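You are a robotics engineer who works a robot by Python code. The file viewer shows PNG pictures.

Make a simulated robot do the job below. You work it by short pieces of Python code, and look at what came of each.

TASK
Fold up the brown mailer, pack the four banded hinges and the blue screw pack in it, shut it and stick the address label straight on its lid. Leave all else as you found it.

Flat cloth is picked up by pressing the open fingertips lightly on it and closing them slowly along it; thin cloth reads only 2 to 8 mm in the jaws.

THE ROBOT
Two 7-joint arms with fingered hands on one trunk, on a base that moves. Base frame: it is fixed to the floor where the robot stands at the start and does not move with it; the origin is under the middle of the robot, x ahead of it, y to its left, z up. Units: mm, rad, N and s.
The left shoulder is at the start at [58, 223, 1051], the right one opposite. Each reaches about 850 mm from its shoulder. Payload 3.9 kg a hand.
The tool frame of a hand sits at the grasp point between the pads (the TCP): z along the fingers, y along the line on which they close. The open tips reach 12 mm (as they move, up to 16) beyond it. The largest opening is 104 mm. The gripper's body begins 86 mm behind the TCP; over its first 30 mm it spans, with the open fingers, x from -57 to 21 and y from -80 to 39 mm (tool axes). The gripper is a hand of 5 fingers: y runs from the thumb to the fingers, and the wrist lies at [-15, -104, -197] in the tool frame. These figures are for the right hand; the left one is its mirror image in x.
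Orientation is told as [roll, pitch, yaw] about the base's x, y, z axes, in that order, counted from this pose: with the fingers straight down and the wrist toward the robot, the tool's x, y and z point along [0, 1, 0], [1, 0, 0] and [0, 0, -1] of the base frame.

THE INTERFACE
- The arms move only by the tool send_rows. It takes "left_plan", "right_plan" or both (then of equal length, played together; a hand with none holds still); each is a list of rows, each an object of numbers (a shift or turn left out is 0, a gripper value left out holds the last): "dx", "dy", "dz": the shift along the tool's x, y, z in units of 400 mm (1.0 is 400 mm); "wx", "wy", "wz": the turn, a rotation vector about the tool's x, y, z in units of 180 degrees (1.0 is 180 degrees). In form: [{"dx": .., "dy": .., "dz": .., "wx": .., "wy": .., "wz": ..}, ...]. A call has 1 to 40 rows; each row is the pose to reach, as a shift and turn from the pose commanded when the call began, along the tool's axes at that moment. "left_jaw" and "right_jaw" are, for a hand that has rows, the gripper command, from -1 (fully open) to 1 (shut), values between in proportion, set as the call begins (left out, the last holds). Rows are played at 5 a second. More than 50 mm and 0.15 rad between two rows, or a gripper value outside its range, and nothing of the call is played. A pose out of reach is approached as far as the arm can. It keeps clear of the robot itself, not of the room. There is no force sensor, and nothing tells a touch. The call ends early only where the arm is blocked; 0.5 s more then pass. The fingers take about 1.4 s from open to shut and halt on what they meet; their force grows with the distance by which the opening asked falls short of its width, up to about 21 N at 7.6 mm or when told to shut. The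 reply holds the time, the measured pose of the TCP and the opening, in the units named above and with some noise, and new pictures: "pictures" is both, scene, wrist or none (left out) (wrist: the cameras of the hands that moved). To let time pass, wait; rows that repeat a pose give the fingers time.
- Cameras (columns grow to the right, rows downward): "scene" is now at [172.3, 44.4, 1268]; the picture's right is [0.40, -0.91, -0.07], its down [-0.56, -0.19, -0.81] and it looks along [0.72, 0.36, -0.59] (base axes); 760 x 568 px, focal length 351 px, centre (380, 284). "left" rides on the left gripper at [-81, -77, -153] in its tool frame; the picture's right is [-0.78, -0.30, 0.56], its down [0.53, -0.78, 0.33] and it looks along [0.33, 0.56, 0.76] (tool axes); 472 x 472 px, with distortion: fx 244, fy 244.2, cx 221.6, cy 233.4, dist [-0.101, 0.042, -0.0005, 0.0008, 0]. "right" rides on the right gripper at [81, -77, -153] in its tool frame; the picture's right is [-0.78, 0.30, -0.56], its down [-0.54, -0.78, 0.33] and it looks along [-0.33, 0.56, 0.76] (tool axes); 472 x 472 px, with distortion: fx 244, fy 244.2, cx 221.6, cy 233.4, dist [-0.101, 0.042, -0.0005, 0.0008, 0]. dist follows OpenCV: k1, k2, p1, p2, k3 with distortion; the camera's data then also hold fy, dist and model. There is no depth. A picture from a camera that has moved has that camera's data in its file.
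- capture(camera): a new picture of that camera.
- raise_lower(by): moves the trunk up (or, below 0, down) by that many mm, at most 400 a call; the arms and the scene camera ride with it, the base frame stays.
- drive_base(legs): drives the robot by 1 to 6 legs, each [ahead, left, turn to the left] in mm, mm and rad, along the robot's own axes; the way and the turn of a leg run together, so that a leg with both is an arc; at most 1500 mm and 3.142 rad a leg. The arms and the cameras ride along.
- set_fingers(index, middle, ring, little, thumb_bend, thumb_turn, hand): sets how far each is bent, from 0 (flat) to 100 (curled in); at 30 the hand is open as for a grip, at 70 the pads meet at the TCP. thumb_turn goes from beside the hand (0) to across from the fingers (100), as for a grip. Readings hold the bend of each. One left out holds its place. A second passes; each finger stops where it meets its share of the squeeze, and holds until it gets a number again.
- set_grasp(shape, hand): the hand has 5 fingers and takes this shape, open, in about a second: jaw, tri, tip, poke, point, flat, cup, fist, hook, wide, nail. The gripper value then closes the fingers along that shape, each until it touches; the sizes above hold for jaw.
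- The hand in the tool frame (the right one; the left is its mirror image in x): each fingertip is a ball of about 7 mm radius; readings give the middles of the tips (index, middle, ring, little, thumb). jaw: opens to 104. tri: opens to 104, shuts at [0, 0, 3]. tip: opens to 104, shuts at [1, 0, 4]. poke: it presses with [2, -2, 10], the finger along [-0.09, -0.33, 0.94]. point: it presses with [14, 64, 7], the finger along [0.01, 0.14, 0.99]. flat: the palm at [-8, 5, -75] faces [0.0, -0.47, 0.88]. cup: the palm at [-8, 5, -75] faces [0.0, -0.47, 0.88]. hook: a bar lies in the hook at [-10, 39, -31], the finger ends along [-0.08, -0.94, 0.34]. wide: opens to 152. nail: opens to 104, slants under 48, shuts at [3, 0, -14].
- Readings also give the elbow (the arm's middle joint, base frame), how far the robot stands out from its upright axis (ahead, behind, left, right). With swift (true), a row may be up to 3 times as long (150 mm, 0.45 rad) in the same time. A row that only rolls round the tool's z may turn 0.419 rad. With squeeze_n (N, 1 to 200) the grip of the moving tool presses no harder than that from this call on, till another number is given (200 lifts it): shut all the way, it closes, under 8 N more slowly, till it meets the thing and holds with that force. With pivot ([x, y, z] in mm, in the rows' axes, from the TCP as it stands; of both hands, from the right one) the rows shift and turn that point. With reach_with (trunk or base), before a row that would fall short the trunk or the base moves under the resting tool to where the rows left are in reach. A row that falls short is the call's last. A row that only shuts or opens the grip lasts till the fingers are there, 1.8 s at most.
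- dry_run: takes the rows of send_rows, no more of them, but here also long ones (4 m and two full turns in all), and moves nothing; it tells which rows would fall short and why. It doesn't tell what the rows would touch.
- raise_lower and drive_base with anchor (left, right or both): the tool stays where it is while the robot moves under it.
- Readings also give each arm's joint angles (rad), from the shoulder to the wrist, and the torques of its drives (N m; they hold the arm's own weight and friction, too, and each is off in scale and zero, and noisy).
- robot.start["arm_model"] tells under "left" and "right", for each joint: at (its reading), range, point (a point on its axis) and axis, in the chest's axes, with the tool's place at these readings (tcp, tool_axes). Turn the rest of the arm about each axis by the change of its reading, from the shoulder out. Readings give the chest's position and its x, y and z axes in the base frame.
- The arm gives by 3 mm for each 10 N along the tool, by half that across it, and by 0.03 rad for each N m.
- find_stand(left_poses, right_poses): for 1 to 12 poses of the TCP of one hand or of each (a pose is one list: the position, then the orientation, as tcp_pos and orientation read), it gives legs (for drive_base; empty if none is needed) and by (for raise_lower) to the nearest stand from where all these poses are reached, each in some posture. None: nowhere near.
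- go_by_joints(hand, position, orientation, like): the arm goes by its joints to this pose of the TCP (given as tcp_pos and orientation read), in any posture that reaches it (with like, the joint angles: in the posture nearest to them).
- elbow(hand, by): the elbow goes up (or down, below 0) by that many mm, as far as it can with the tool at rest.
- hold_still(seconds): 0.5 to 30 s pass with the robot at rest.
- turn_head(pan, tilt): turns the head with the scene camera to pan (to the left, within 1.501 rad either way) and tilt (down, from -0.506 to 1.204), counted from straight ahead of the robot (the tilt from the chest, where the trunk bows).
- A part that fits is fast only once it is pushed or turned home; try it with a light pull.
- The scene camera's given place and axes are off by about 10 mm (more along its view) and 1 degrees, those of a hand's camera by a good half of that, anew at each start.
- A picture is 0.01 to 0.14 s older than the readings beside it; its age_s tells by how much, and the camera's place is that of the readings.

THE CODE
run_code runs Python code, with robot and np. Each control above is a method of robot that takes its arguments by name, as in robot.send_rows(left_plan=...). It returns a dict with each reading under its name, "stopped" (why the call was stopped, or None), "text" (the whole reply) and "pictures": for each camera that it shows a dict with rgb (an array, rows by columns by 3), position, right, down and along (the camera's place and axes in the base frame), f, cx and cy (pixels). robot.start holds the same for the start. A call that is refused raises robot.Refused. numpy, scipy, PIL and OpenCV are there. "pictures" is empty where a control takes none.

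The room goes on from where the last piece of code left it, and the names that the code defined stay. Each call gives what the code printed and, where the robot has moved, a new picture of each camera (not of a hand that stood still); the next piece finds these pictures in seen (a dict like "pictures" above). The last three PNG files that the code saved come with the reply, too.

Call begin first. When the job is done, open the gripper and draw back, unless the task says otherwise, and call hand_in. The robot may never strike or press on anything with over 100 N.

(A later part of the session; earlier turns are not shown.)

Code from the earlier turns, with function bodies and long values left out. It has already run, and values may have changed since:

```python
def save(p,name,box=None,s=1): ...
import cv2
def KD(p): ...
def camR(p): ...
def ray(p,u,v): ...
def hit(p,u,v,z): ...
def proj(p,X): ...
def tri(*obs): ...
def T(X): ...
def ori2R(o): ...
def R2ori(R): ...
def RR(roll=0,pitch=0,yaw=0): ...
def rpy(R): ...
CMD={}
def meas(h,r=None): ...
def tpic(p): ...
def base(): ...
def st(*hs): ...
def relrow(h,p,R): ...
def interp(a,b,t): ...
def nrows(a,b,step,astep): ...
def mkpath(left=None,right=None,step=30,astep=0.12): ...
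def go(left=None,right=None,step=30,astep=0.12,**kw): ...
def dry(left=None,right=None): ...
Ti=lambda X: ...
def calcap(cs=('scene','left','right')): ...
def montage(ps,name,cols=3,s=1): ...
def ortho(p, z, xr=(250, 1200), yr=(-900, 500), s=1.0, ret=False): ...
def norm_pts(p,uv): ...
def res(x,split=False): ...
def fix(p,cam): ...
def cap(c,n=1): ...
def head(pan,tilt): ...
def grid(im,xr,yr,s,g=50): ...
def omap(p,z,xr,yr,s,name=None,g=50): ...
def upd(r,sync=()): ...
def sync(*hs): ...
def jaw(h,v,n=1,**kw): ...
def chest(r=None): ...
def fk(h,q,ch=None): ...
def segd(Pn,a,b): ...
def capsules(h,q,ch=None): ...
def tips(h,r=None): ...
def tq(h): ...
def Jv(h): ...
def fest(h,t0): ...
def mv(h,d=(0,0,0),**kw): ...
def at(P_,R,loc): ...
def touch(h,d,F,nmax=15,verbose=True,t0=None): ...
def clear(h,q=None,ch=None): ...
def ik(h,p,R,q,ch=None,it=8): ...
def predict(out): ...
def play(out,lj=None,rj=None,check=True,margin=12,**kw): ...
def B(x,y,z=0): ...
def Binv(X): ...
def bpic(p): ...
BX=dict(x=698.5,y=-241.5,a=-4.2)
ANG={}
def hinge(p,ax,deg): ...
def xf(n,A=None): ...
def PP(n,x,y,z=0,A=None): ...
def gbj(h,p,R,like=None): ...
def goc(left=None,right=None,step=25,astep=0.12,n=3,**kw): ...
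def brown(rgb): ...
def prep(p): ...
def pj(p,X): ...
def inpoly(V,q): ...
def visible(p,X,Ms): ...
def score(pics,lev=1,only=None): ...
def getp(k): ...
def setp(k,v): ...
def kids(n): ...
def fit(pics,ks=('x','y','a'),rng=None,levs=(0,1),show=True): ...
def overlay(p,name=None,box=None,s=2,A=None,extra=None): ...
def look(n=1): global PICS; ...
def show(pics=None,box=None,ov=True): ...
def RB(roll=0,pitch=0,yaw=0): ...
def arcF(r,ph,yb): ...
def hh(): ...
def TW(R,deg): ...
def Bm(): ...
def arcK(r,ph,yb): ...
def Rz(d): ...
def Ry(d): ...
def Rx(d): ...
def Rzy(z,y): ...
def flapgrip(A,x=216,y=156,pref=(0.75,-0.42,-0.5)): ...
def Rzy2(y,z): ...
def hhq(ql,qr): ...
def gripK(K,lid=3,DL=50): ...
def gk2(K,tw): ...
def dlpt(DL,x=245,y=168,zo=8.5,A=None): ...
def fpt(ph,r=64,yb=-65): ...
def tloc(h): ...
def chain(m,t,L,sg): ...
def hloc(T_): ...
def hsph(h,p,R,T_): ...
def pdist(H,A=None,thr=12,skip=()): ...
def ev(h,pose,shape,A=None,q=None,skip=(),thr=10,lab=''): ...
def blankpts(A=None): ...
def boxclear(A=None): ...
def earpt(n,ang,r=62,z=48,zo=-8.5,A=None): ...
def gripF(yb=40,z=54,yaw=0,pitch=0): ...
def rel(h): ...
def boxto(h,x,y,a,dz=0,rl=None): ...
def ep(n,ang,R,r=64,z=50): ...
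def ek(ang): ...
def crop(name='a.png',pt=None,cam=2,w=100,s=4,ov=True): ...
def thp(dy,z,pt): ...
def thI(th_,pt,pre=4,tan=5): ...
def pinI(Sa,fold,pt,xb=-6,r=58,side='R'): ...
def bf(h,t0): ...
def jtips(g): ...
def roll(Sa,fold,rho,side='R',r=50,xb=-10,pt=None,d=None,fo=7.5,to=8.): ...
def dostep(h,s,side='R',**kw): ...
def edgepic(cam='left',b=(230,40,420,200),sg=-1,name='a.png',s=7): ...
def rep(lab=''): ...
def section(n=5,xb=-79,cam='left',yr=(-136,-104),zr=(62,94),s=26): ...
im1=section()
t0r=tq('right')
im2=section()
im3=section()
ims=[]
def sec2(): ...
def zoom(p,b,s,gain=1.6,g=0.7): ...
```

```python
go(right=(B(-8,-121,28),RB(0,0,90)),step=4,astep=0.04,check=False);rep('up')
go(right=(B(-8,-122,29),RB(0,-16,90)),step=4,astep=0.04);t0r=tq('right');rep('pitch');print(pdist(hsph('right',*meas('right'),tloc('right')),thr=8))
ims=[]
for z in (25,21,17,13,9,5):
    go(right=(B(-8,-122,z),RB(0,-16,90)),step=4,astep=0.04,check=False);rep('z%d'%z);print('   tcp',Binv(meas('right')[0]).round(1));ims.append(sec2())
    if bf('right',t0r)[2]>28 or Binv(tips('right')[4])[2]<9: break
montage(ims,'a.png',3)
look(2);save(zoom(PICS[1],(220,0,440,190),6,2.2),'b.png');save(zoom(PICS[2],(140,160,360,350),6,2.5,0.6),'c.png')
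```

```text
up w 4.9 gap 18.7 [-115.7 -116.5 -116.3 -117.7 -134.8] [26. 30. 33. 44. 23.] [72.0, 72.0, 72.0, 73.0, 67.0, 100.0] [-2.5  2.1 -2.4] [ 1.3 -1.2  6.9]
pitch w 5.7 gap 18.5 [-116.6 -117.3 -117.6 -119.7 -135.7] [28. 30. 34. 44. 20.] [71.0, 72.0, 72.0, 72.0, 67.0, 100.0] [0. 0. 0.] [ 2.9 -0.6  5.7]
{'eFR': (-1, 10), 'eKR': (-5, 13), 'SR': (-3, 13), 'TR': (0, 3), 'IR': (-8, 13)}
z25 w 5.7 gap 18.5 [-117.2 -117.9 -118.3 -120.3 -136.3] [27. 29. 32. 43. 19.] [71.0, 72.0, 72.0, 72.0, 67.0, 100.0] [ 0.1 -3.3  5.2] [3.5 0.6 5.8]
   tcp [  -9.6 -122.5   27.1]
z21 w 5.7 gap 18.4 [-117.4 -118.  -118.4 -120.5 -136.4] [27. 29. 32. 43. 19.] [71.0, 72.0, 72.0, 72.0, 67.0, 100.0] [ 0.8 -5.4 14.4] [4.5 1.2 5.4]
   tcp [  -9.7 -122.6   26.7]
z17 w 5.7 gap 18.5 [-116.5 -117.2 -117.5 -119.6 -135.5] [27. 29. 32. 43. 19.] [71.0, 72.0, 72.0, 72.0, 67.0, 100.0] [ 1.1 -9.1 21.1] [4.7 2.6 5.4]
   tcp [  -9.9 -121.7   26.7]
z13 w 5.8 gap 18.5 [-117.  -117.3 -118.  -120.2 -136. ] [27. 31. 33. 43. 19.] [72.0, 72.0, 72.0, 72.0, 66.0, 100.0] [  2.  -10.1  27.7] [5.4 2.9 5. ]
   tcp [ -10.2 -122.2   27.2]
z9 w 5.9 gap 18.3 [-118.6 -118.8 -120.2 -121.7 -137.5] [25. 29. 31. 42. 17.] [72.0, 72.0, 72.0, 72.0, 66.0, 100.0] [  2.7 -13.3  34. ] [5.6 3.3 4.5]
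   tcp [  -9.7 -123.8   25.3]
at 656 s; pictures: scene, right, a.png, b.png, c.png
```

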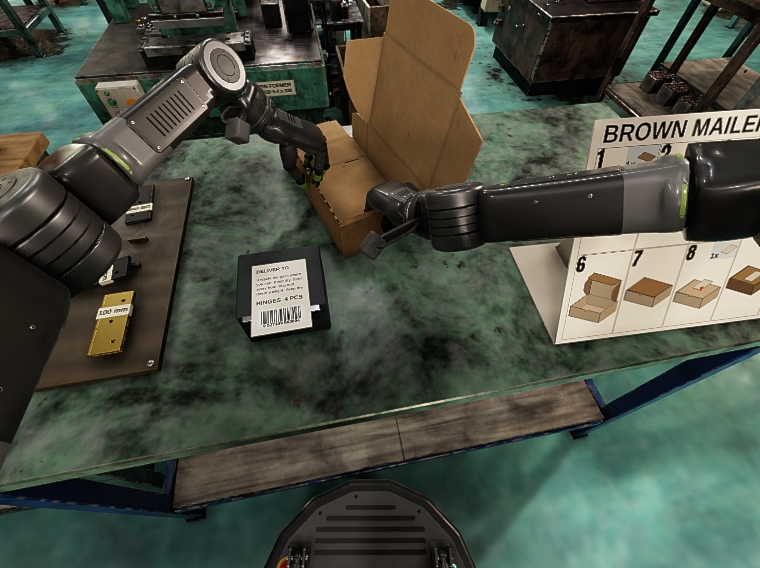

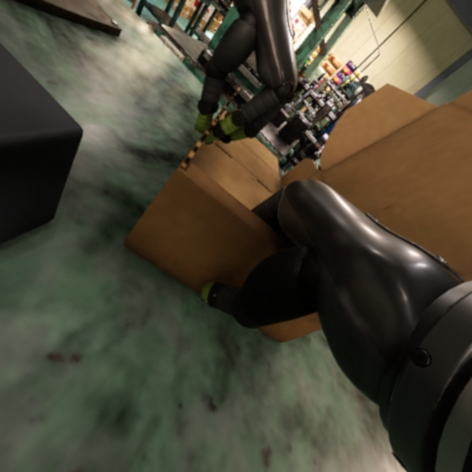

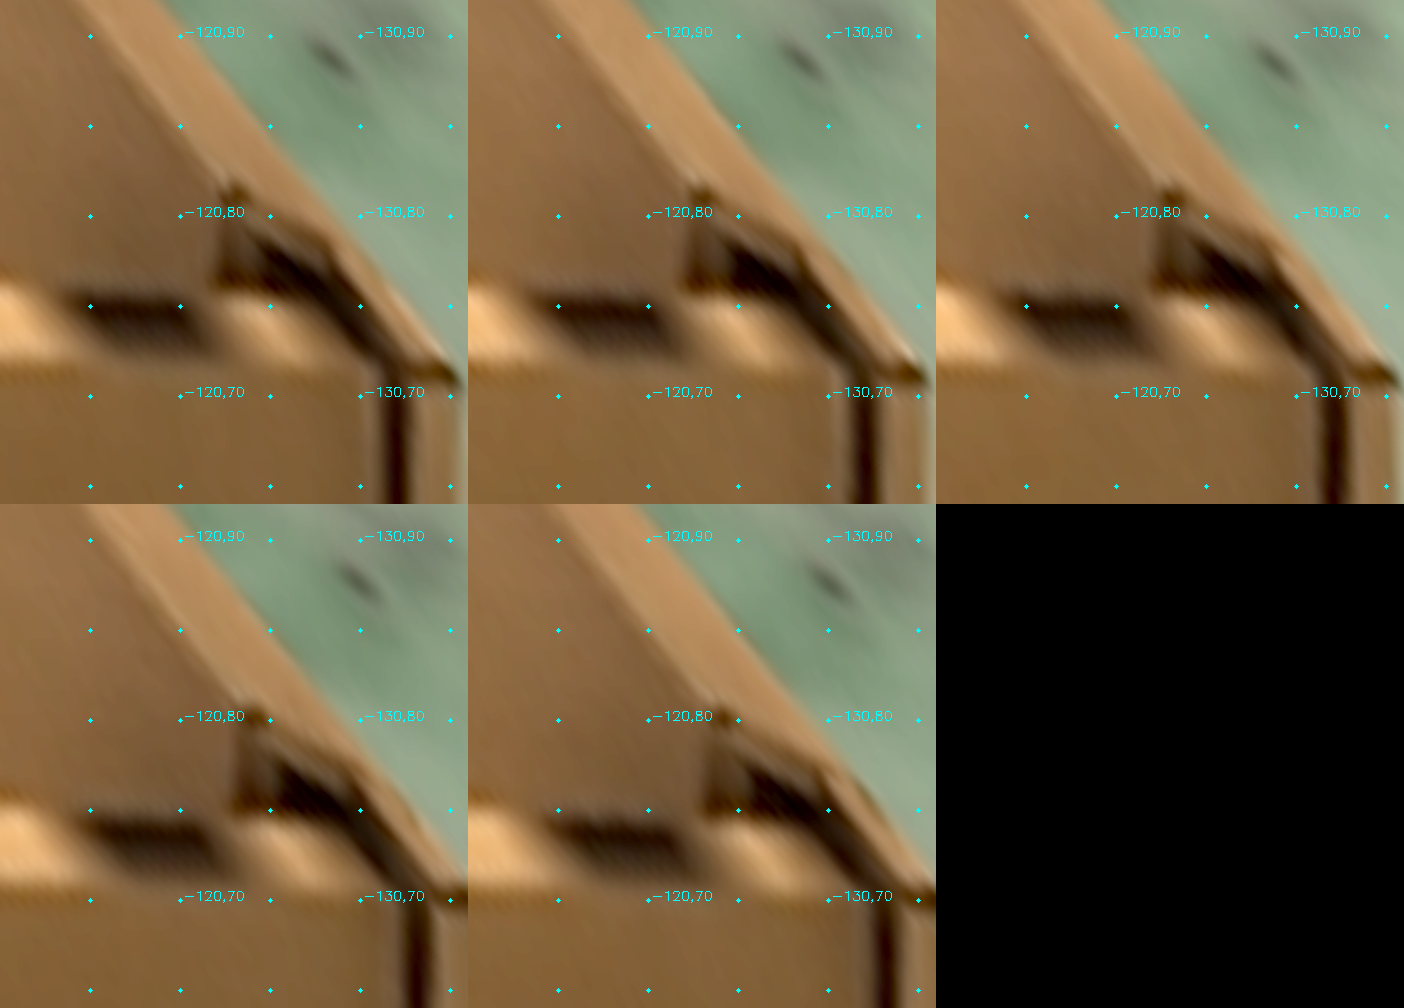

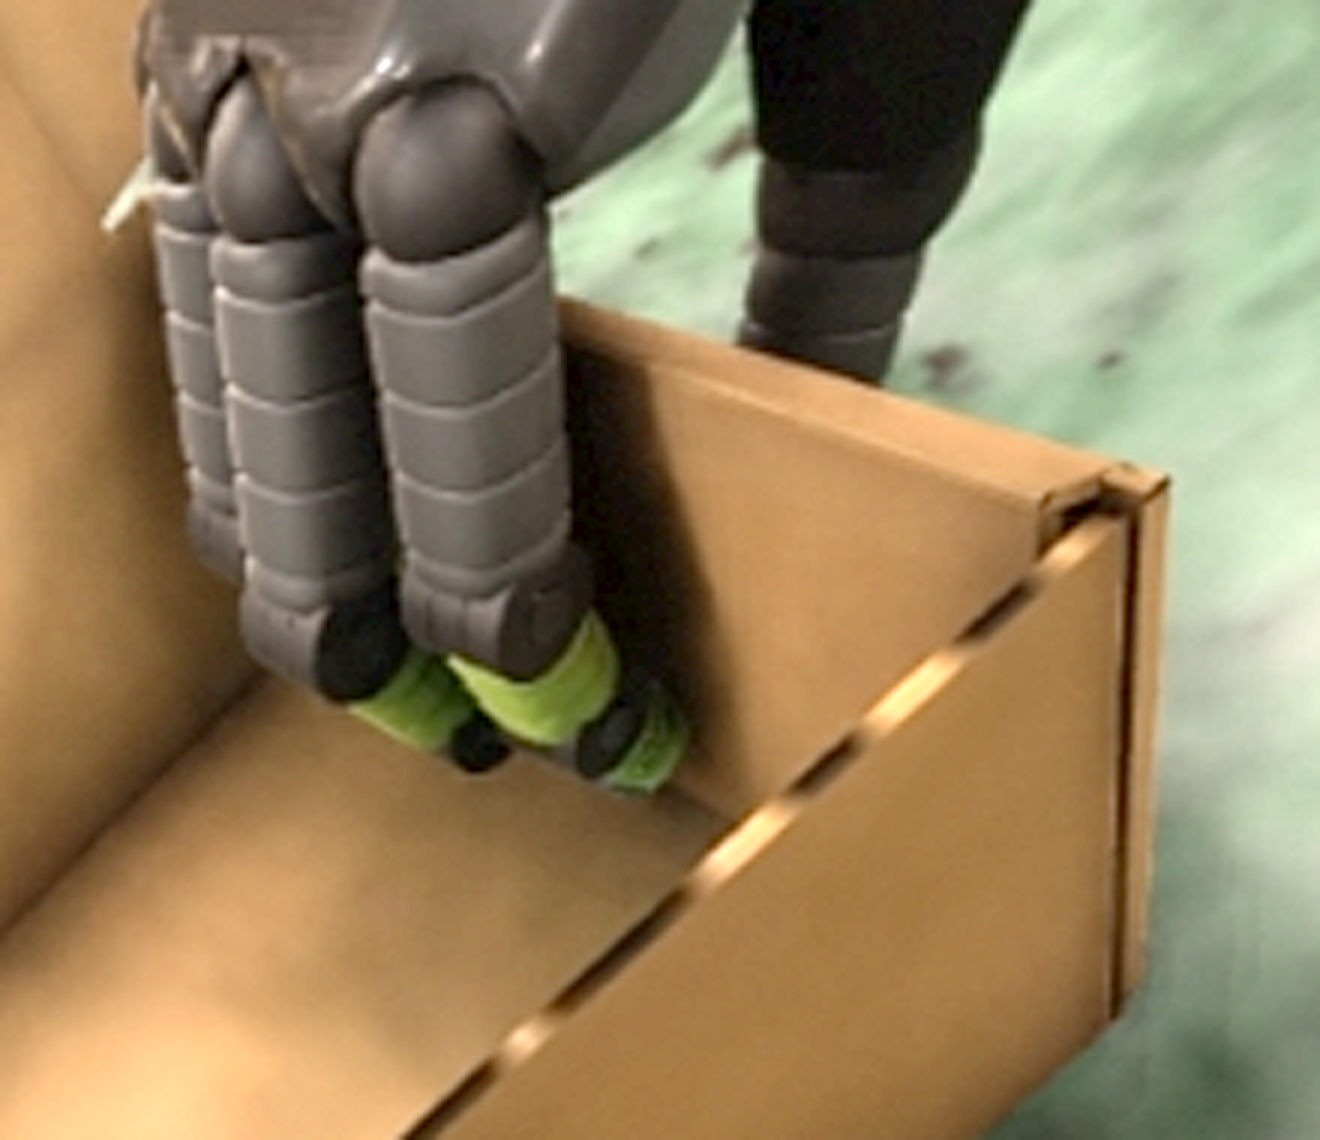

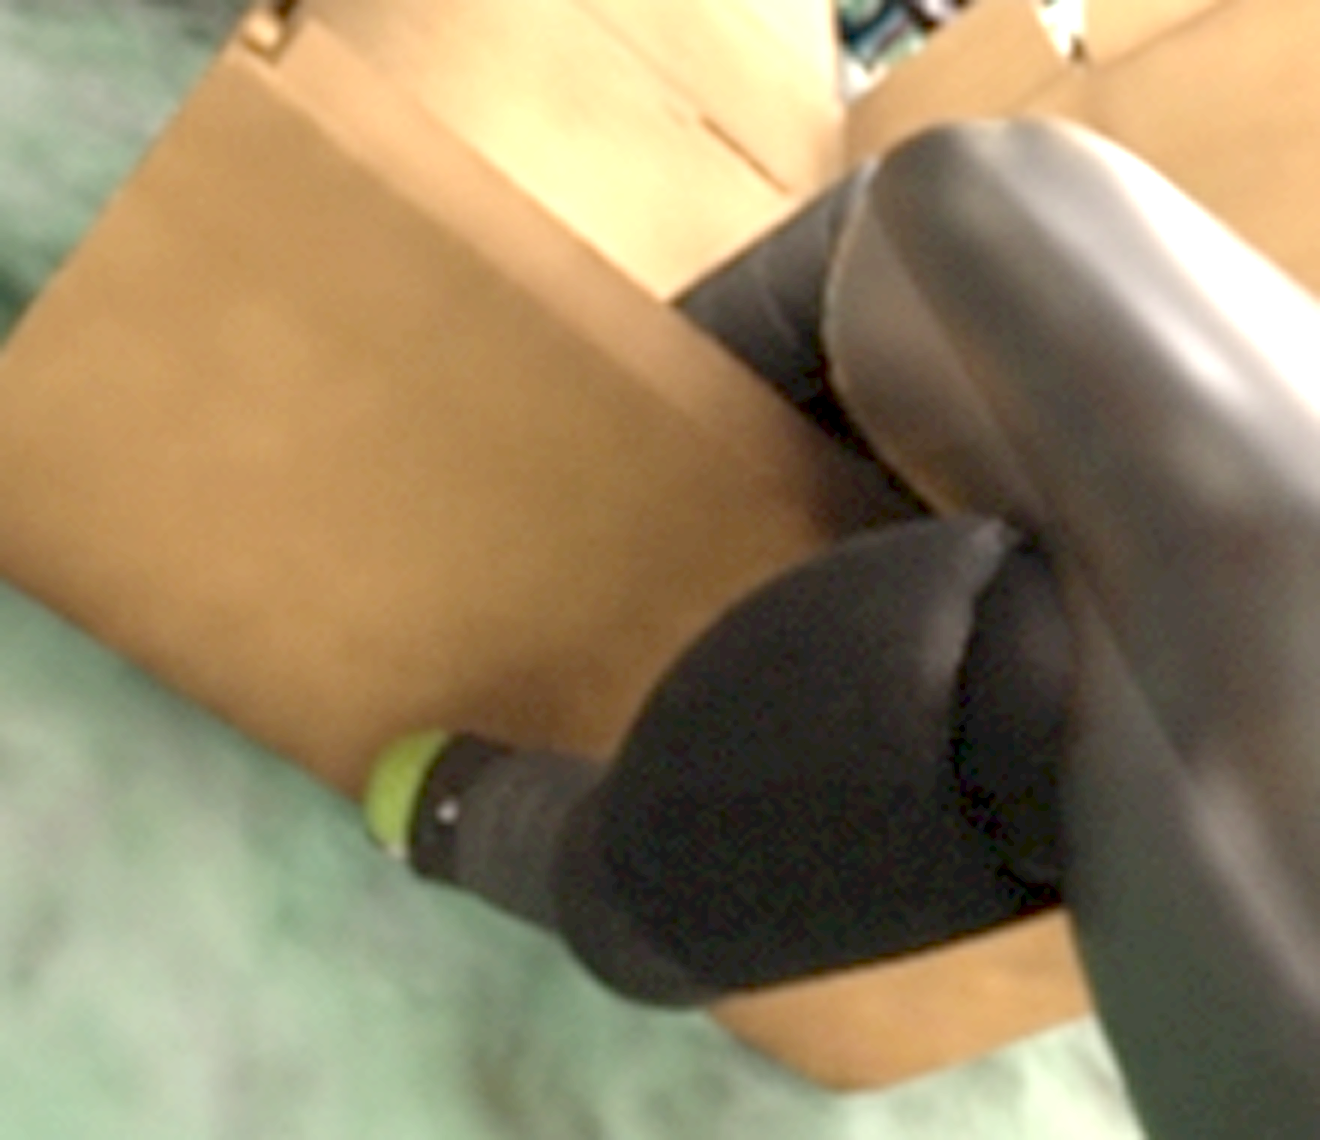

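```python
go(right=(B(-8,-123,28),RB(0,-16,90)),step=6,astep=0.04,check=False);rep('up')
jaw('right',0.35,3);rep('open')
go(right=(B(-8,-124,30),RB(0,-13,90)),step=6,astep=0.04);t0r=tq('right')
ims=[sec2()]
for z in (26,23,20,17,14,11,8,5):
    go(right=(B(-8,-124,z),RB(0,-13,90)),step=4,astep=0.04,check=False);rep('z%d'%z);print('   tcp',Binv(meas('right')[0]).round(1));ims.append(sec2())
    if bf('right',t0r)[2]>28 or Binv(tips('right')[4])[2]<9.5: break
montage(ims,'a.png',3)
look(2);save(zoom(PICS[1],(220,0,440,190),5,2.2),'b.png');save(zoom(PICS[2],(140,160,360,350),5,2.5,0.6),'c.png')
```

```text
up w 6.0 gap 18.4 [-116.4 -116.7 -118.1 -118.8 -135.4] [28. 32. 34. 45. 21.] [72.0, 72.0, 72.0, 72.0, 66.0, 100.0] [-1.5  4.7 -2.4] [ 3.  -2.9  6.7]
open w 35.1 gap 47.5 [ -96.9  -98.   -98.9 -100.  -145.4] [31. 31. 35. 48. 19.] [56.0, 57.0, 57.0, 57.0, 57.0, 100.0] [ 4.3 -0.   1.4] [ 1.5 -2.3  5.4]
z26 w 34.9 gap 48.2 [ -99.3 -100.  -100.9 -101.4 -148.3] [28. 28. 32. 45. 18.] [56.0, 57.0, 57.0, 57.0, 57.0, 100.0] [-0.4  1.6 -0.9] [ 0.9 -1.8  7.2]
   tcp [  -7.5 -124.5   26.6]
z23 w 34.7 gap 48.2 [ -98.4  -98.9 -100.  -100.5 -147.4] [25. 24. 28. 41. 15.] [57.0, 57.0, 57.0, 57.0, 57.0, 100.0] [-0.3  1.4 -0.7] [ 1.2 -1.8  5.7]
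   tcp [  -7.5 -123.6   23.2]
z20 w 34.5 gap 47.9 [ -99.   -98.4  -99.5 -100.  -146.9] [22. 21. 25. 39. 12.] [57.0, 57.0, 57.0, 57.0, 57.0, 100.0] [-0.6  1.1 -0.7] [ 1.1 -1.9  6.1]
   tcp [  -7.7 -123.1   20.4]
z17 w 34.1 gap 47.9 [ -99.6  -99.1 -100.2 -100.7 -147.5] [21. 21. 25. 38. 11.] [57.0, 57.0, 57.0, 57.0, 57.0, 100.0] [-0.4  0.6  2.4] [ 1.7 -1.3  6.5]
   tcp [  -7.8 -123.7   19.8]
z14 w 34.9 gap 47.5 [-101.3 -101.2 -102.  -102.4 -149. ] [21. 21. 25. 38. 12.] [57.0, 57.0, 57.0, 57.0, 57.0, 100.0] [-0.2 -1.2  7.7] [ 2.3 -0.7  5.4]
   tcp [  -9.9 -125.5   19.9]
z11 w 35.1 gap 47.7 [-100.4 -100.5 -101.4 -101.8 -148.5] [20. 20. 23. 36. 10.] [57.0, 57.0, 57.0, 57.0, 57.0, 100.0] [ 0.2 -5.6 14.6] [ 1.7 -0.3  5.8]
   tcp [  -9.1 -124.9   18.1]
z8 w 34.6 gap 47.7 [-100.8 -100.7 -101.7 -102.1 -148.7] [20. 20. 23. 36. 10.] [57.0, 57.0, 57.0, 57.0, 57.0, 100.0] [ 0.6 -7.6 20.2] [2.2 0.5 5. ]
   tcp [  -9.  -125.2   18.1]
z5 w 34.5 gap 47.7 [-100.6 -100.6 -101.5 -101.9 -148.6] [20. 20. 23. 36. 10.] [57.0, 57.0, 57.0, 57.0, 57.0, 100.0] [ 0.8 -9.2 25.6] [1.5 0.6 6.1]
   tcp [  -9.  -125.1   18. ]
at 665 s; pictures: scene, right, a.png, b.png, c.png
```

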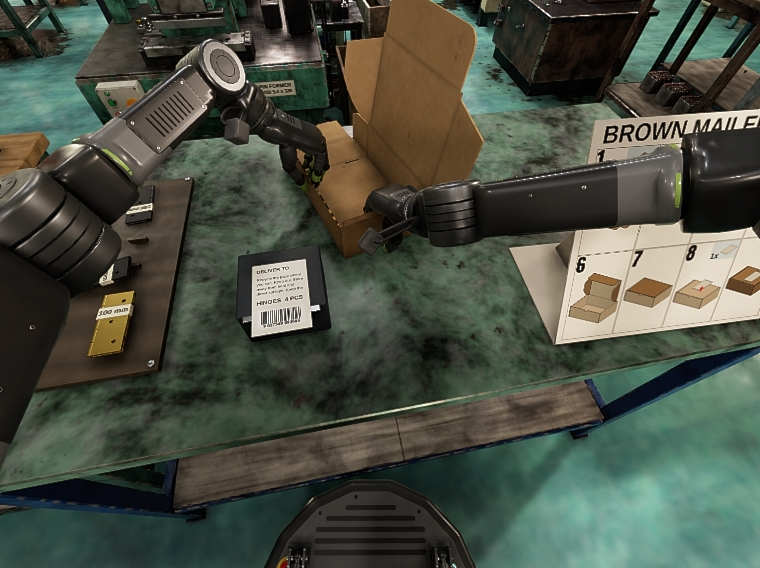

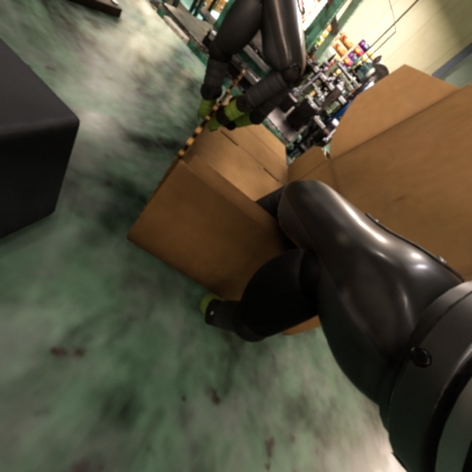

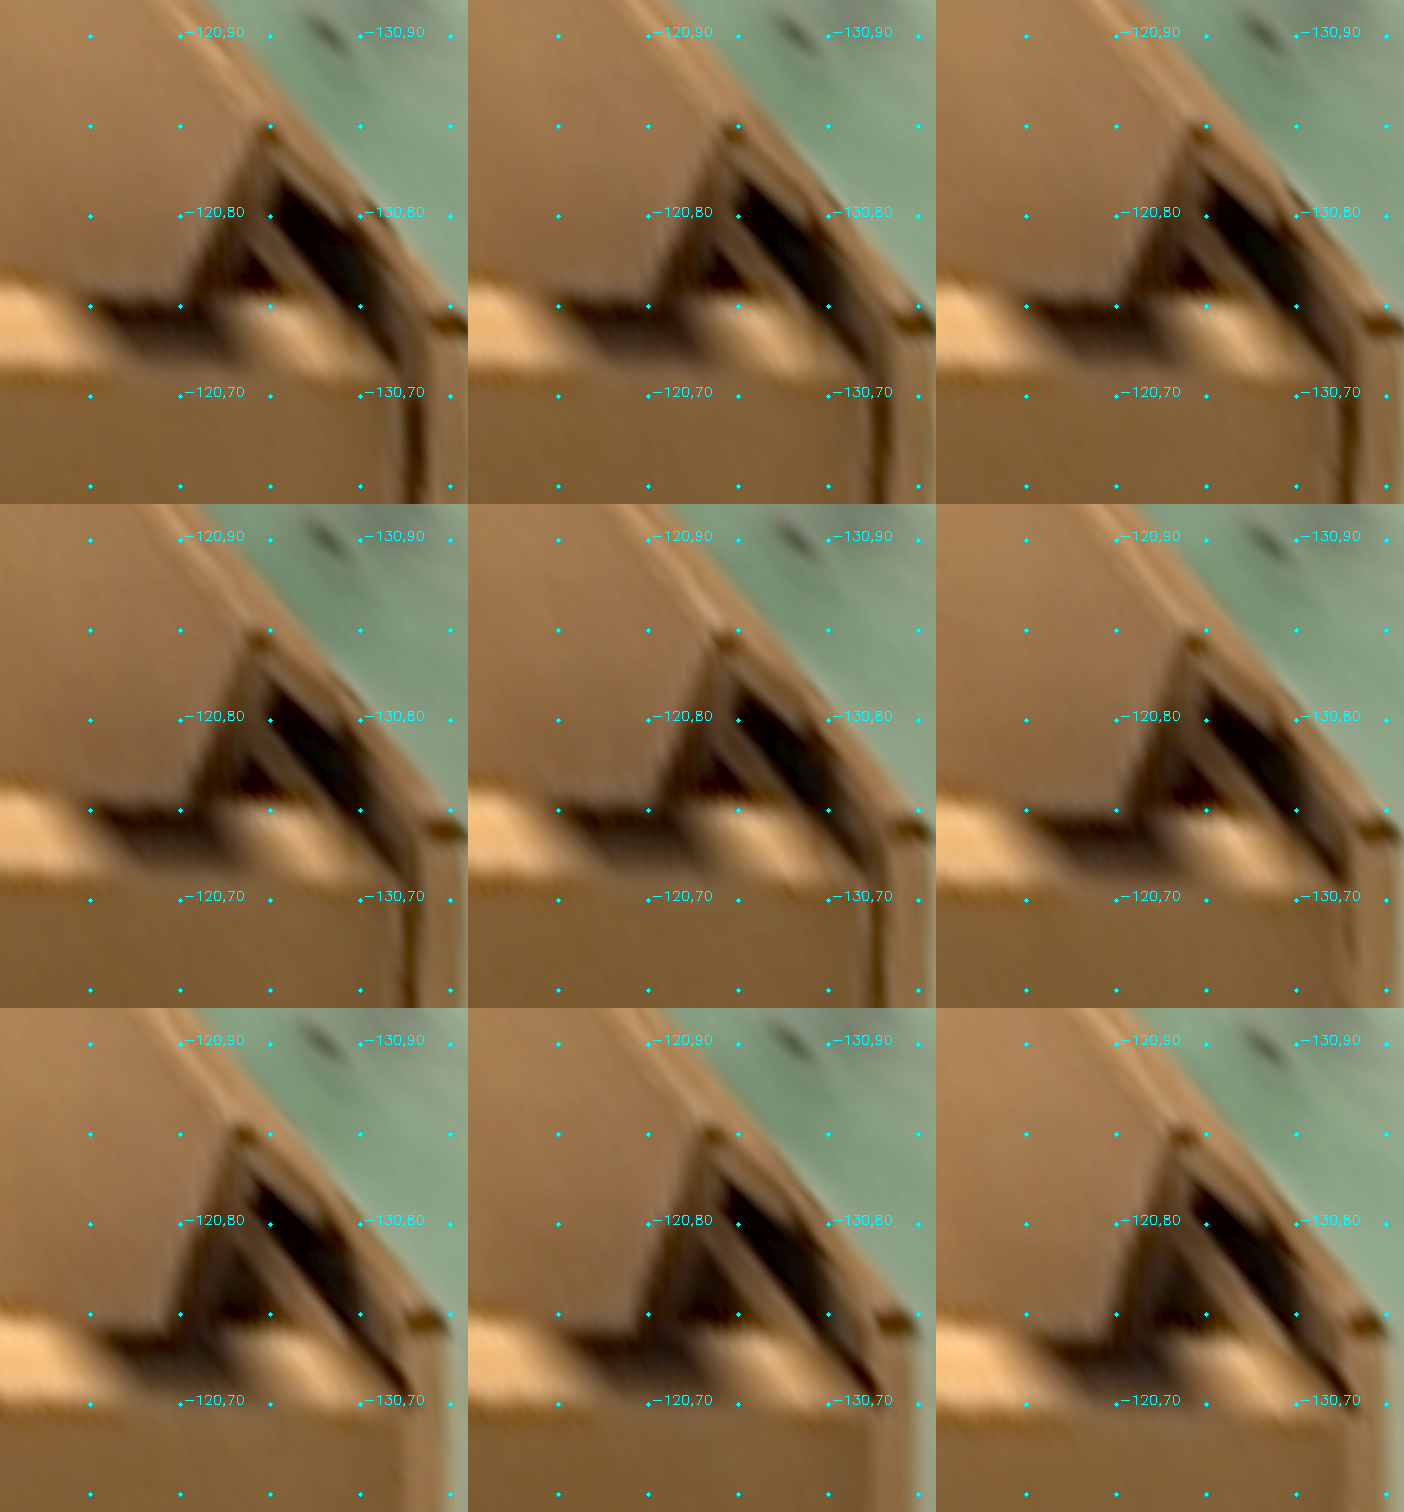

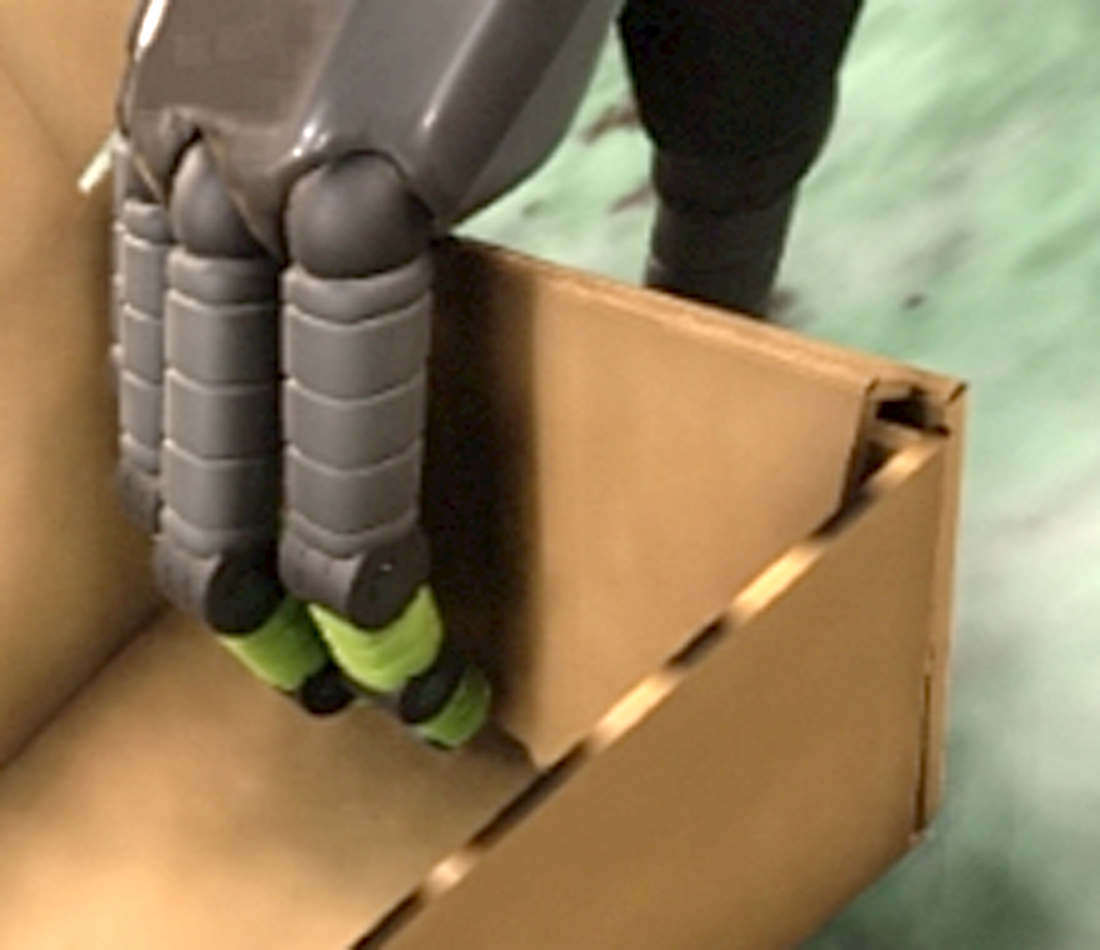

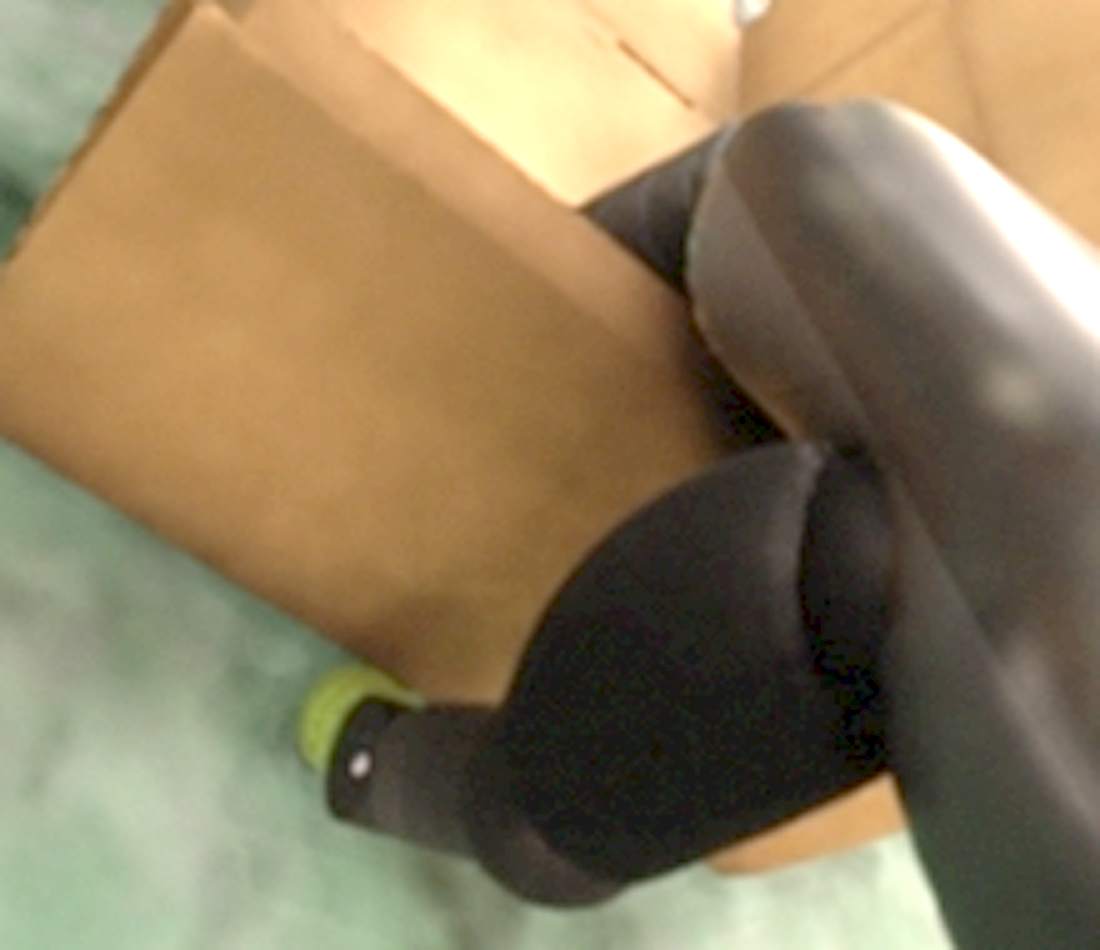

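```python
go(right=(B(-8,-124,45),RB(0,-13,90)),step=10,astep=0.04,check=False);rep('up')
ANG.update(SR=88,TR=45,IR=108)
look(2);fit(PICS,('x','y','a','F','K','lid','SR','IR'),{'F':(80,95),'K':(78,92)});show();print(Binv(meas('left')[0]),Binv(CMD['left'][0]))
```

```text
up w 33.1 gap 48.3 [ -99.8  -99.8 -100.8 -101.3 -148.4] [47. 47. 50. 64. 36.] [57.0, 57.0, 57.0, 57.0, 58.0, 100.0] [ 0.1 -0.8  0.6] [ 0.1 -2.8  5.7]
{'x': 688.9, 'y': -200.6, 'a': -74.1, 'F': 88.6, 'K': 82.5, 'lid': -0.4, 'SR': 88.3, 'IR': 115.9} 423.4
[-79.33   29.98   50.956] [-80.147  30.501  45.972]
at 667 s; pictures: scene, right, a.png, b.png
```

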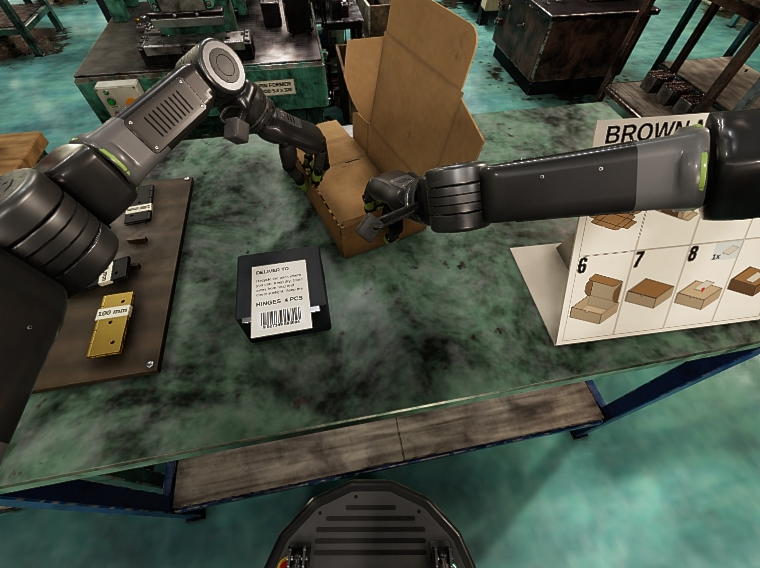

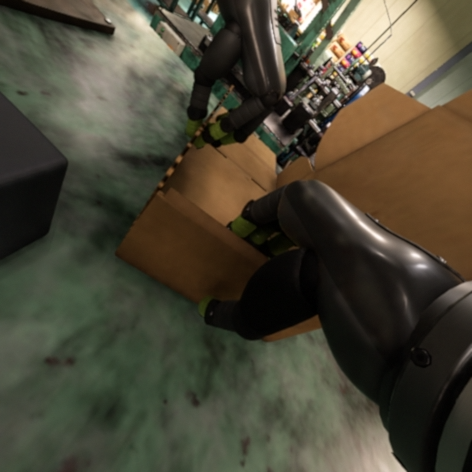

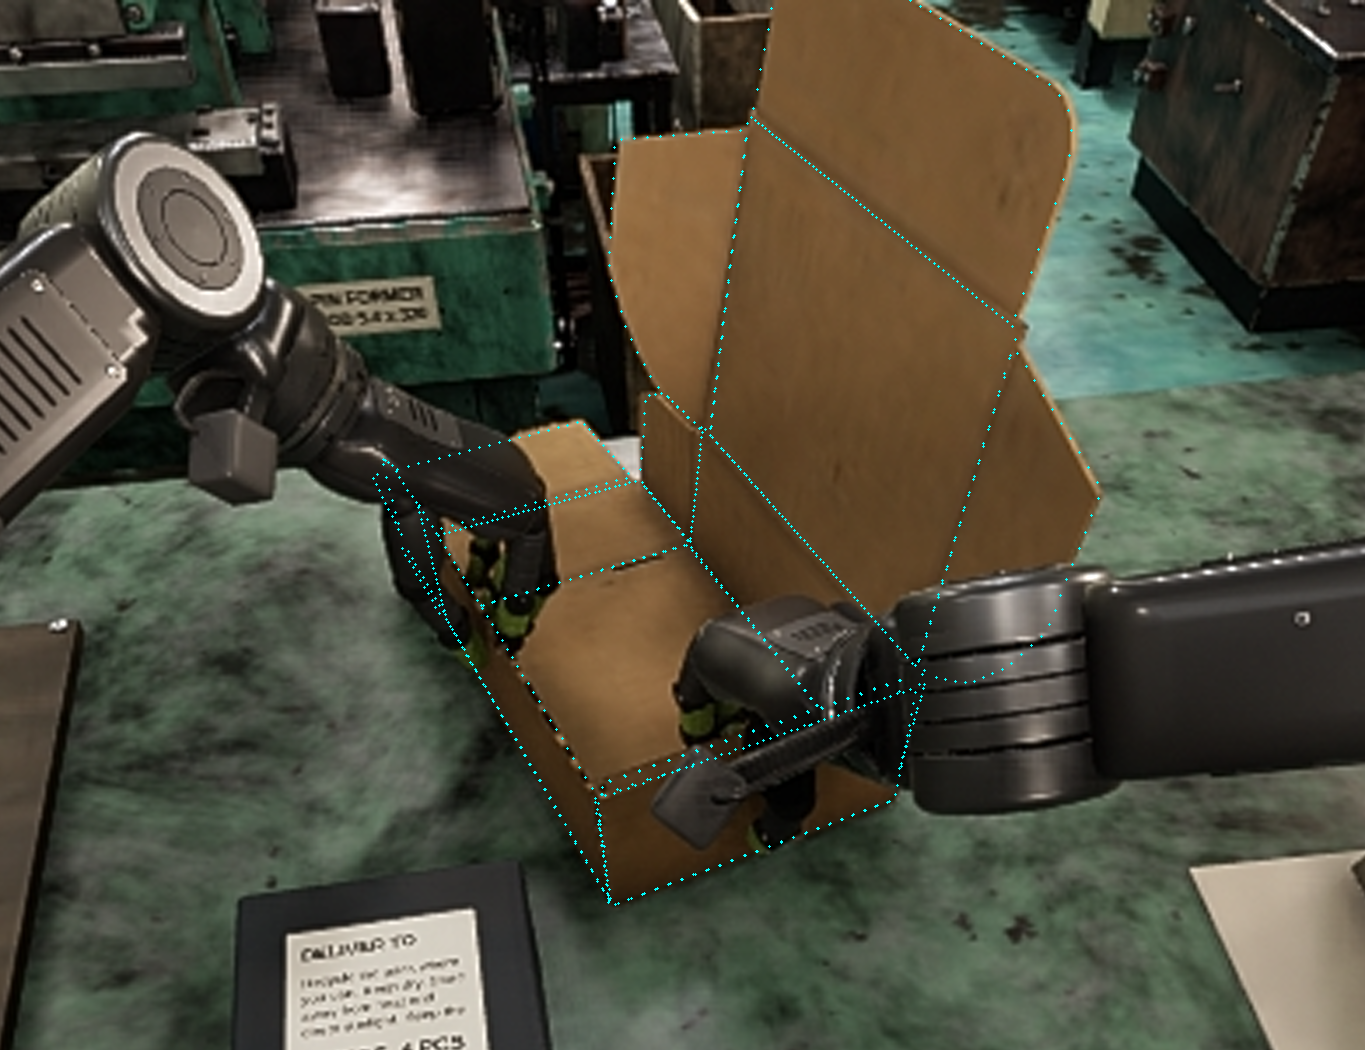

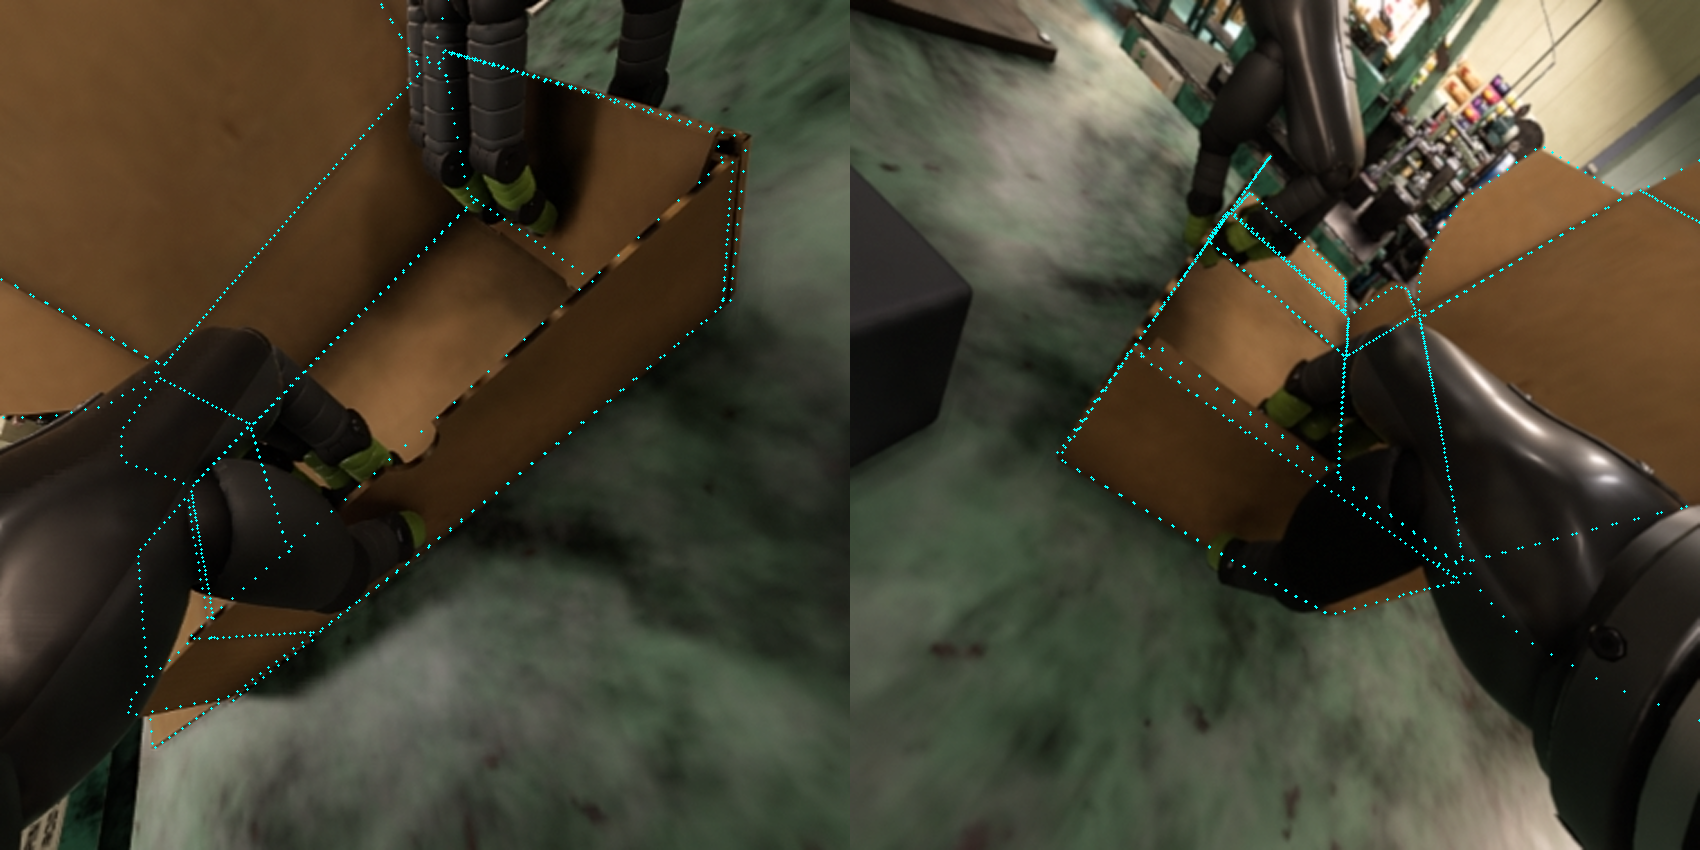

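```python
ux=Rz(BX['a'])@np.array([1.,0,0]);uy=Rz(BX['a'])@np.array([0,1.,0])
mv('left',ux*3.5)
upd(robot.set_fingers(thumb_turn=10,thumb_bend=25,index=60,middle=60,ring=60,little=60,hand='right'),());upd(robot.hold_still(seconds=0.5),());print(tloc('right').round());rep()
look(2);fit(PICS,('x','y','a','F','K'))
go(right=(B(-5,-119,34),RB(0,-20,90)),step=6,astep=0.04);t0r=tq('right');rep()
ims=[sec2()]
for z in (28,24,21,18,15,12,9,6,3,0):
    go(right=(B(-5,-119,z),RB(0,-20,90)),step=4,astep=0.04,check=False);rep('z%d'%z);print('   tcp',Binv(meas('right')[0]).round(1));ims.append(sec2())
    if bf('right',t0r)[2]>28 or min(Binv(t)[2] for t in tips('right'))<13: break
montage(ims[-9:],'a.png',3)
look(2);save(zoom(PICS[1],(220,0,440,190),5,2.2),'b.png');save(zoom(PICS[2],(100,140,360,370),4,2.5,0.6),'c.png')
```

```text
[[  6.  20.   4.]
 [-10.  19.   4.]
 [-27.  19.  -1.]
 [-41.  23. -12.]
 [ 52. -62. -12.]]
 w 81.7 gap 84.7 [ -98.7  -99.   -99.1  -97.8 -183.7] [46. 45. 50. 62. 42.] [60.0, 61.0, 60.0, 60.0, 29.0, 65.0] [0.1 0.1 0.3] [-0.7 -3.6  5.1]
{'x': 690.5, 'y': -201.3, 'a': -74.5, 'F': 88.6, 'K': 82.7} 422.5
 w 104.6 gap 81.5 [ -99.   -98.4  -98.1 -100.7 -179.9] [36. 37. 41. 53. 56.] [61.0, 60.0, 60.0, 60.0, 35.0, 34.0] [0. 0. 0.] [-1.7 -2.3  7.1]
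z28 w 120.5 gap 79.4 [-100.   -99.6  -99.6 -102.4 -179.1] [31. 32. 36. 49. 79.] [60.0, 60.0, 60.0, 59.0, 35.0, 12.0] [ 0.2 -0.6  1. ] [-1.6 -2.1  6.9]
   tcp [  -4.4 -119.5   28.7]
z24 w 121.0 gap 80.2 [ -99.8  -98.   -99.8 -100.2 -179.3] [27. 28. 32. 44. 76.] [60.0, 59.0, 60.0, 59.0, 36.0, 12.0] [0.3 0.2 0.6] [-1.6 -1.8  6.5]
   tcp [  -6.2 -119.3   25.1]
z21 w 120.0 gap 79.3 [ -98.6  -97.5  -98.9 -100.2 -177.6] [28. 27. 31. 43. 75.] [60.0, 60.0, 60.0, 59.0, 36.0, 12.0] [0.5 0.5 1.9] [-1.1 -2.5  6.5]
   tcp [  -4.8 -118.5   24. ]
z18 w 120.5 gap 79.4 [ -99.3  -98.2  -99.7  -99.6 -178.4] [25. 24. 28. 41. 72.] [60.0, 60.0, 60.0, 58.0, 36.0, 12.0] [ 1.1 -1.   3.3] [-0.7 -2.6  6.1]
   tcp [  -4.7 -119.2   20.7]
z15 w 121.1 gap 79.8 [ -98.6  -98.3  -99.6  -99.3 -178.7] [23. 22. 27. 40. 70.] [59.0, 60.0, 60.0, 57.0, 36.0, 12.0] [0.5 1.2 4.7] [-0.  -2.   6.1]
   tcp [  -6.  -119.2   19. ]
z12 w 121.2 gap 81.2 [ -97.1  -98.3  -97.9 -101.5 -178.9] [22. 22. 26. 37. 69.] [59.0, 60.0, 60.0, 60.0, 36.0, 12.0] [ 1.9  0.5 10.7] [ 0.1 -1.9  6. ]
   tcp [  -5.3 -117.6   18.3]
z9 w 120.6 gap 79.4 [ -97.5  -97.8  -98.   -95.4 -177.1] [20. 17. 24. 38. 66.] [60.0, 60.0, 60.0, 56.0, 36.0, 12.0] [ 1.1 -1.9 12.5] [ 0.1 -1.6  6.5]
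   tcp [  -5.4 -117.7   16.3]
z6 w 120.5 gap 81.1 [ -97.3  -96.   -97.8  -97.3 -178.2] [19. 19. 24. 38. 64.] [60.0, 60.0, 60.0, 57.0, 36.0, 12.0] [ 2.4 -0.6 15.6] [ 1.  -1.8  5.5]
   tcp [  -5.2 -117.5   15.9]
z3 w 121.0 gap 81.5 [ -97.1  -97.9  -98.3  -96.8 -179.2] [17. 16. 21. 36. 62.] [59.0, 60.0, 60.0, 57.0, 36.0, 12.0] [ 2.7 -1.7 21. ] [ 1.1 -1.1  5.7]
   tcp [  -2.7 -118.1   13.5]
z0 w 120.7 gap 81.0 [ -96.5  -96.3  -96.8  -95.4 -177.5] [16. 16. 21. 36. 60.] [60.0, 60.0, 60.0, 57.0, 36.0, 12.0] [ 3.5 -3.4 24.9] [ 1.6 -0.9  5.3]
   tcp [  -3.  -116.5   12.8]
at 678 s; pictures: scene, right, a.png, b.png, c.png
```

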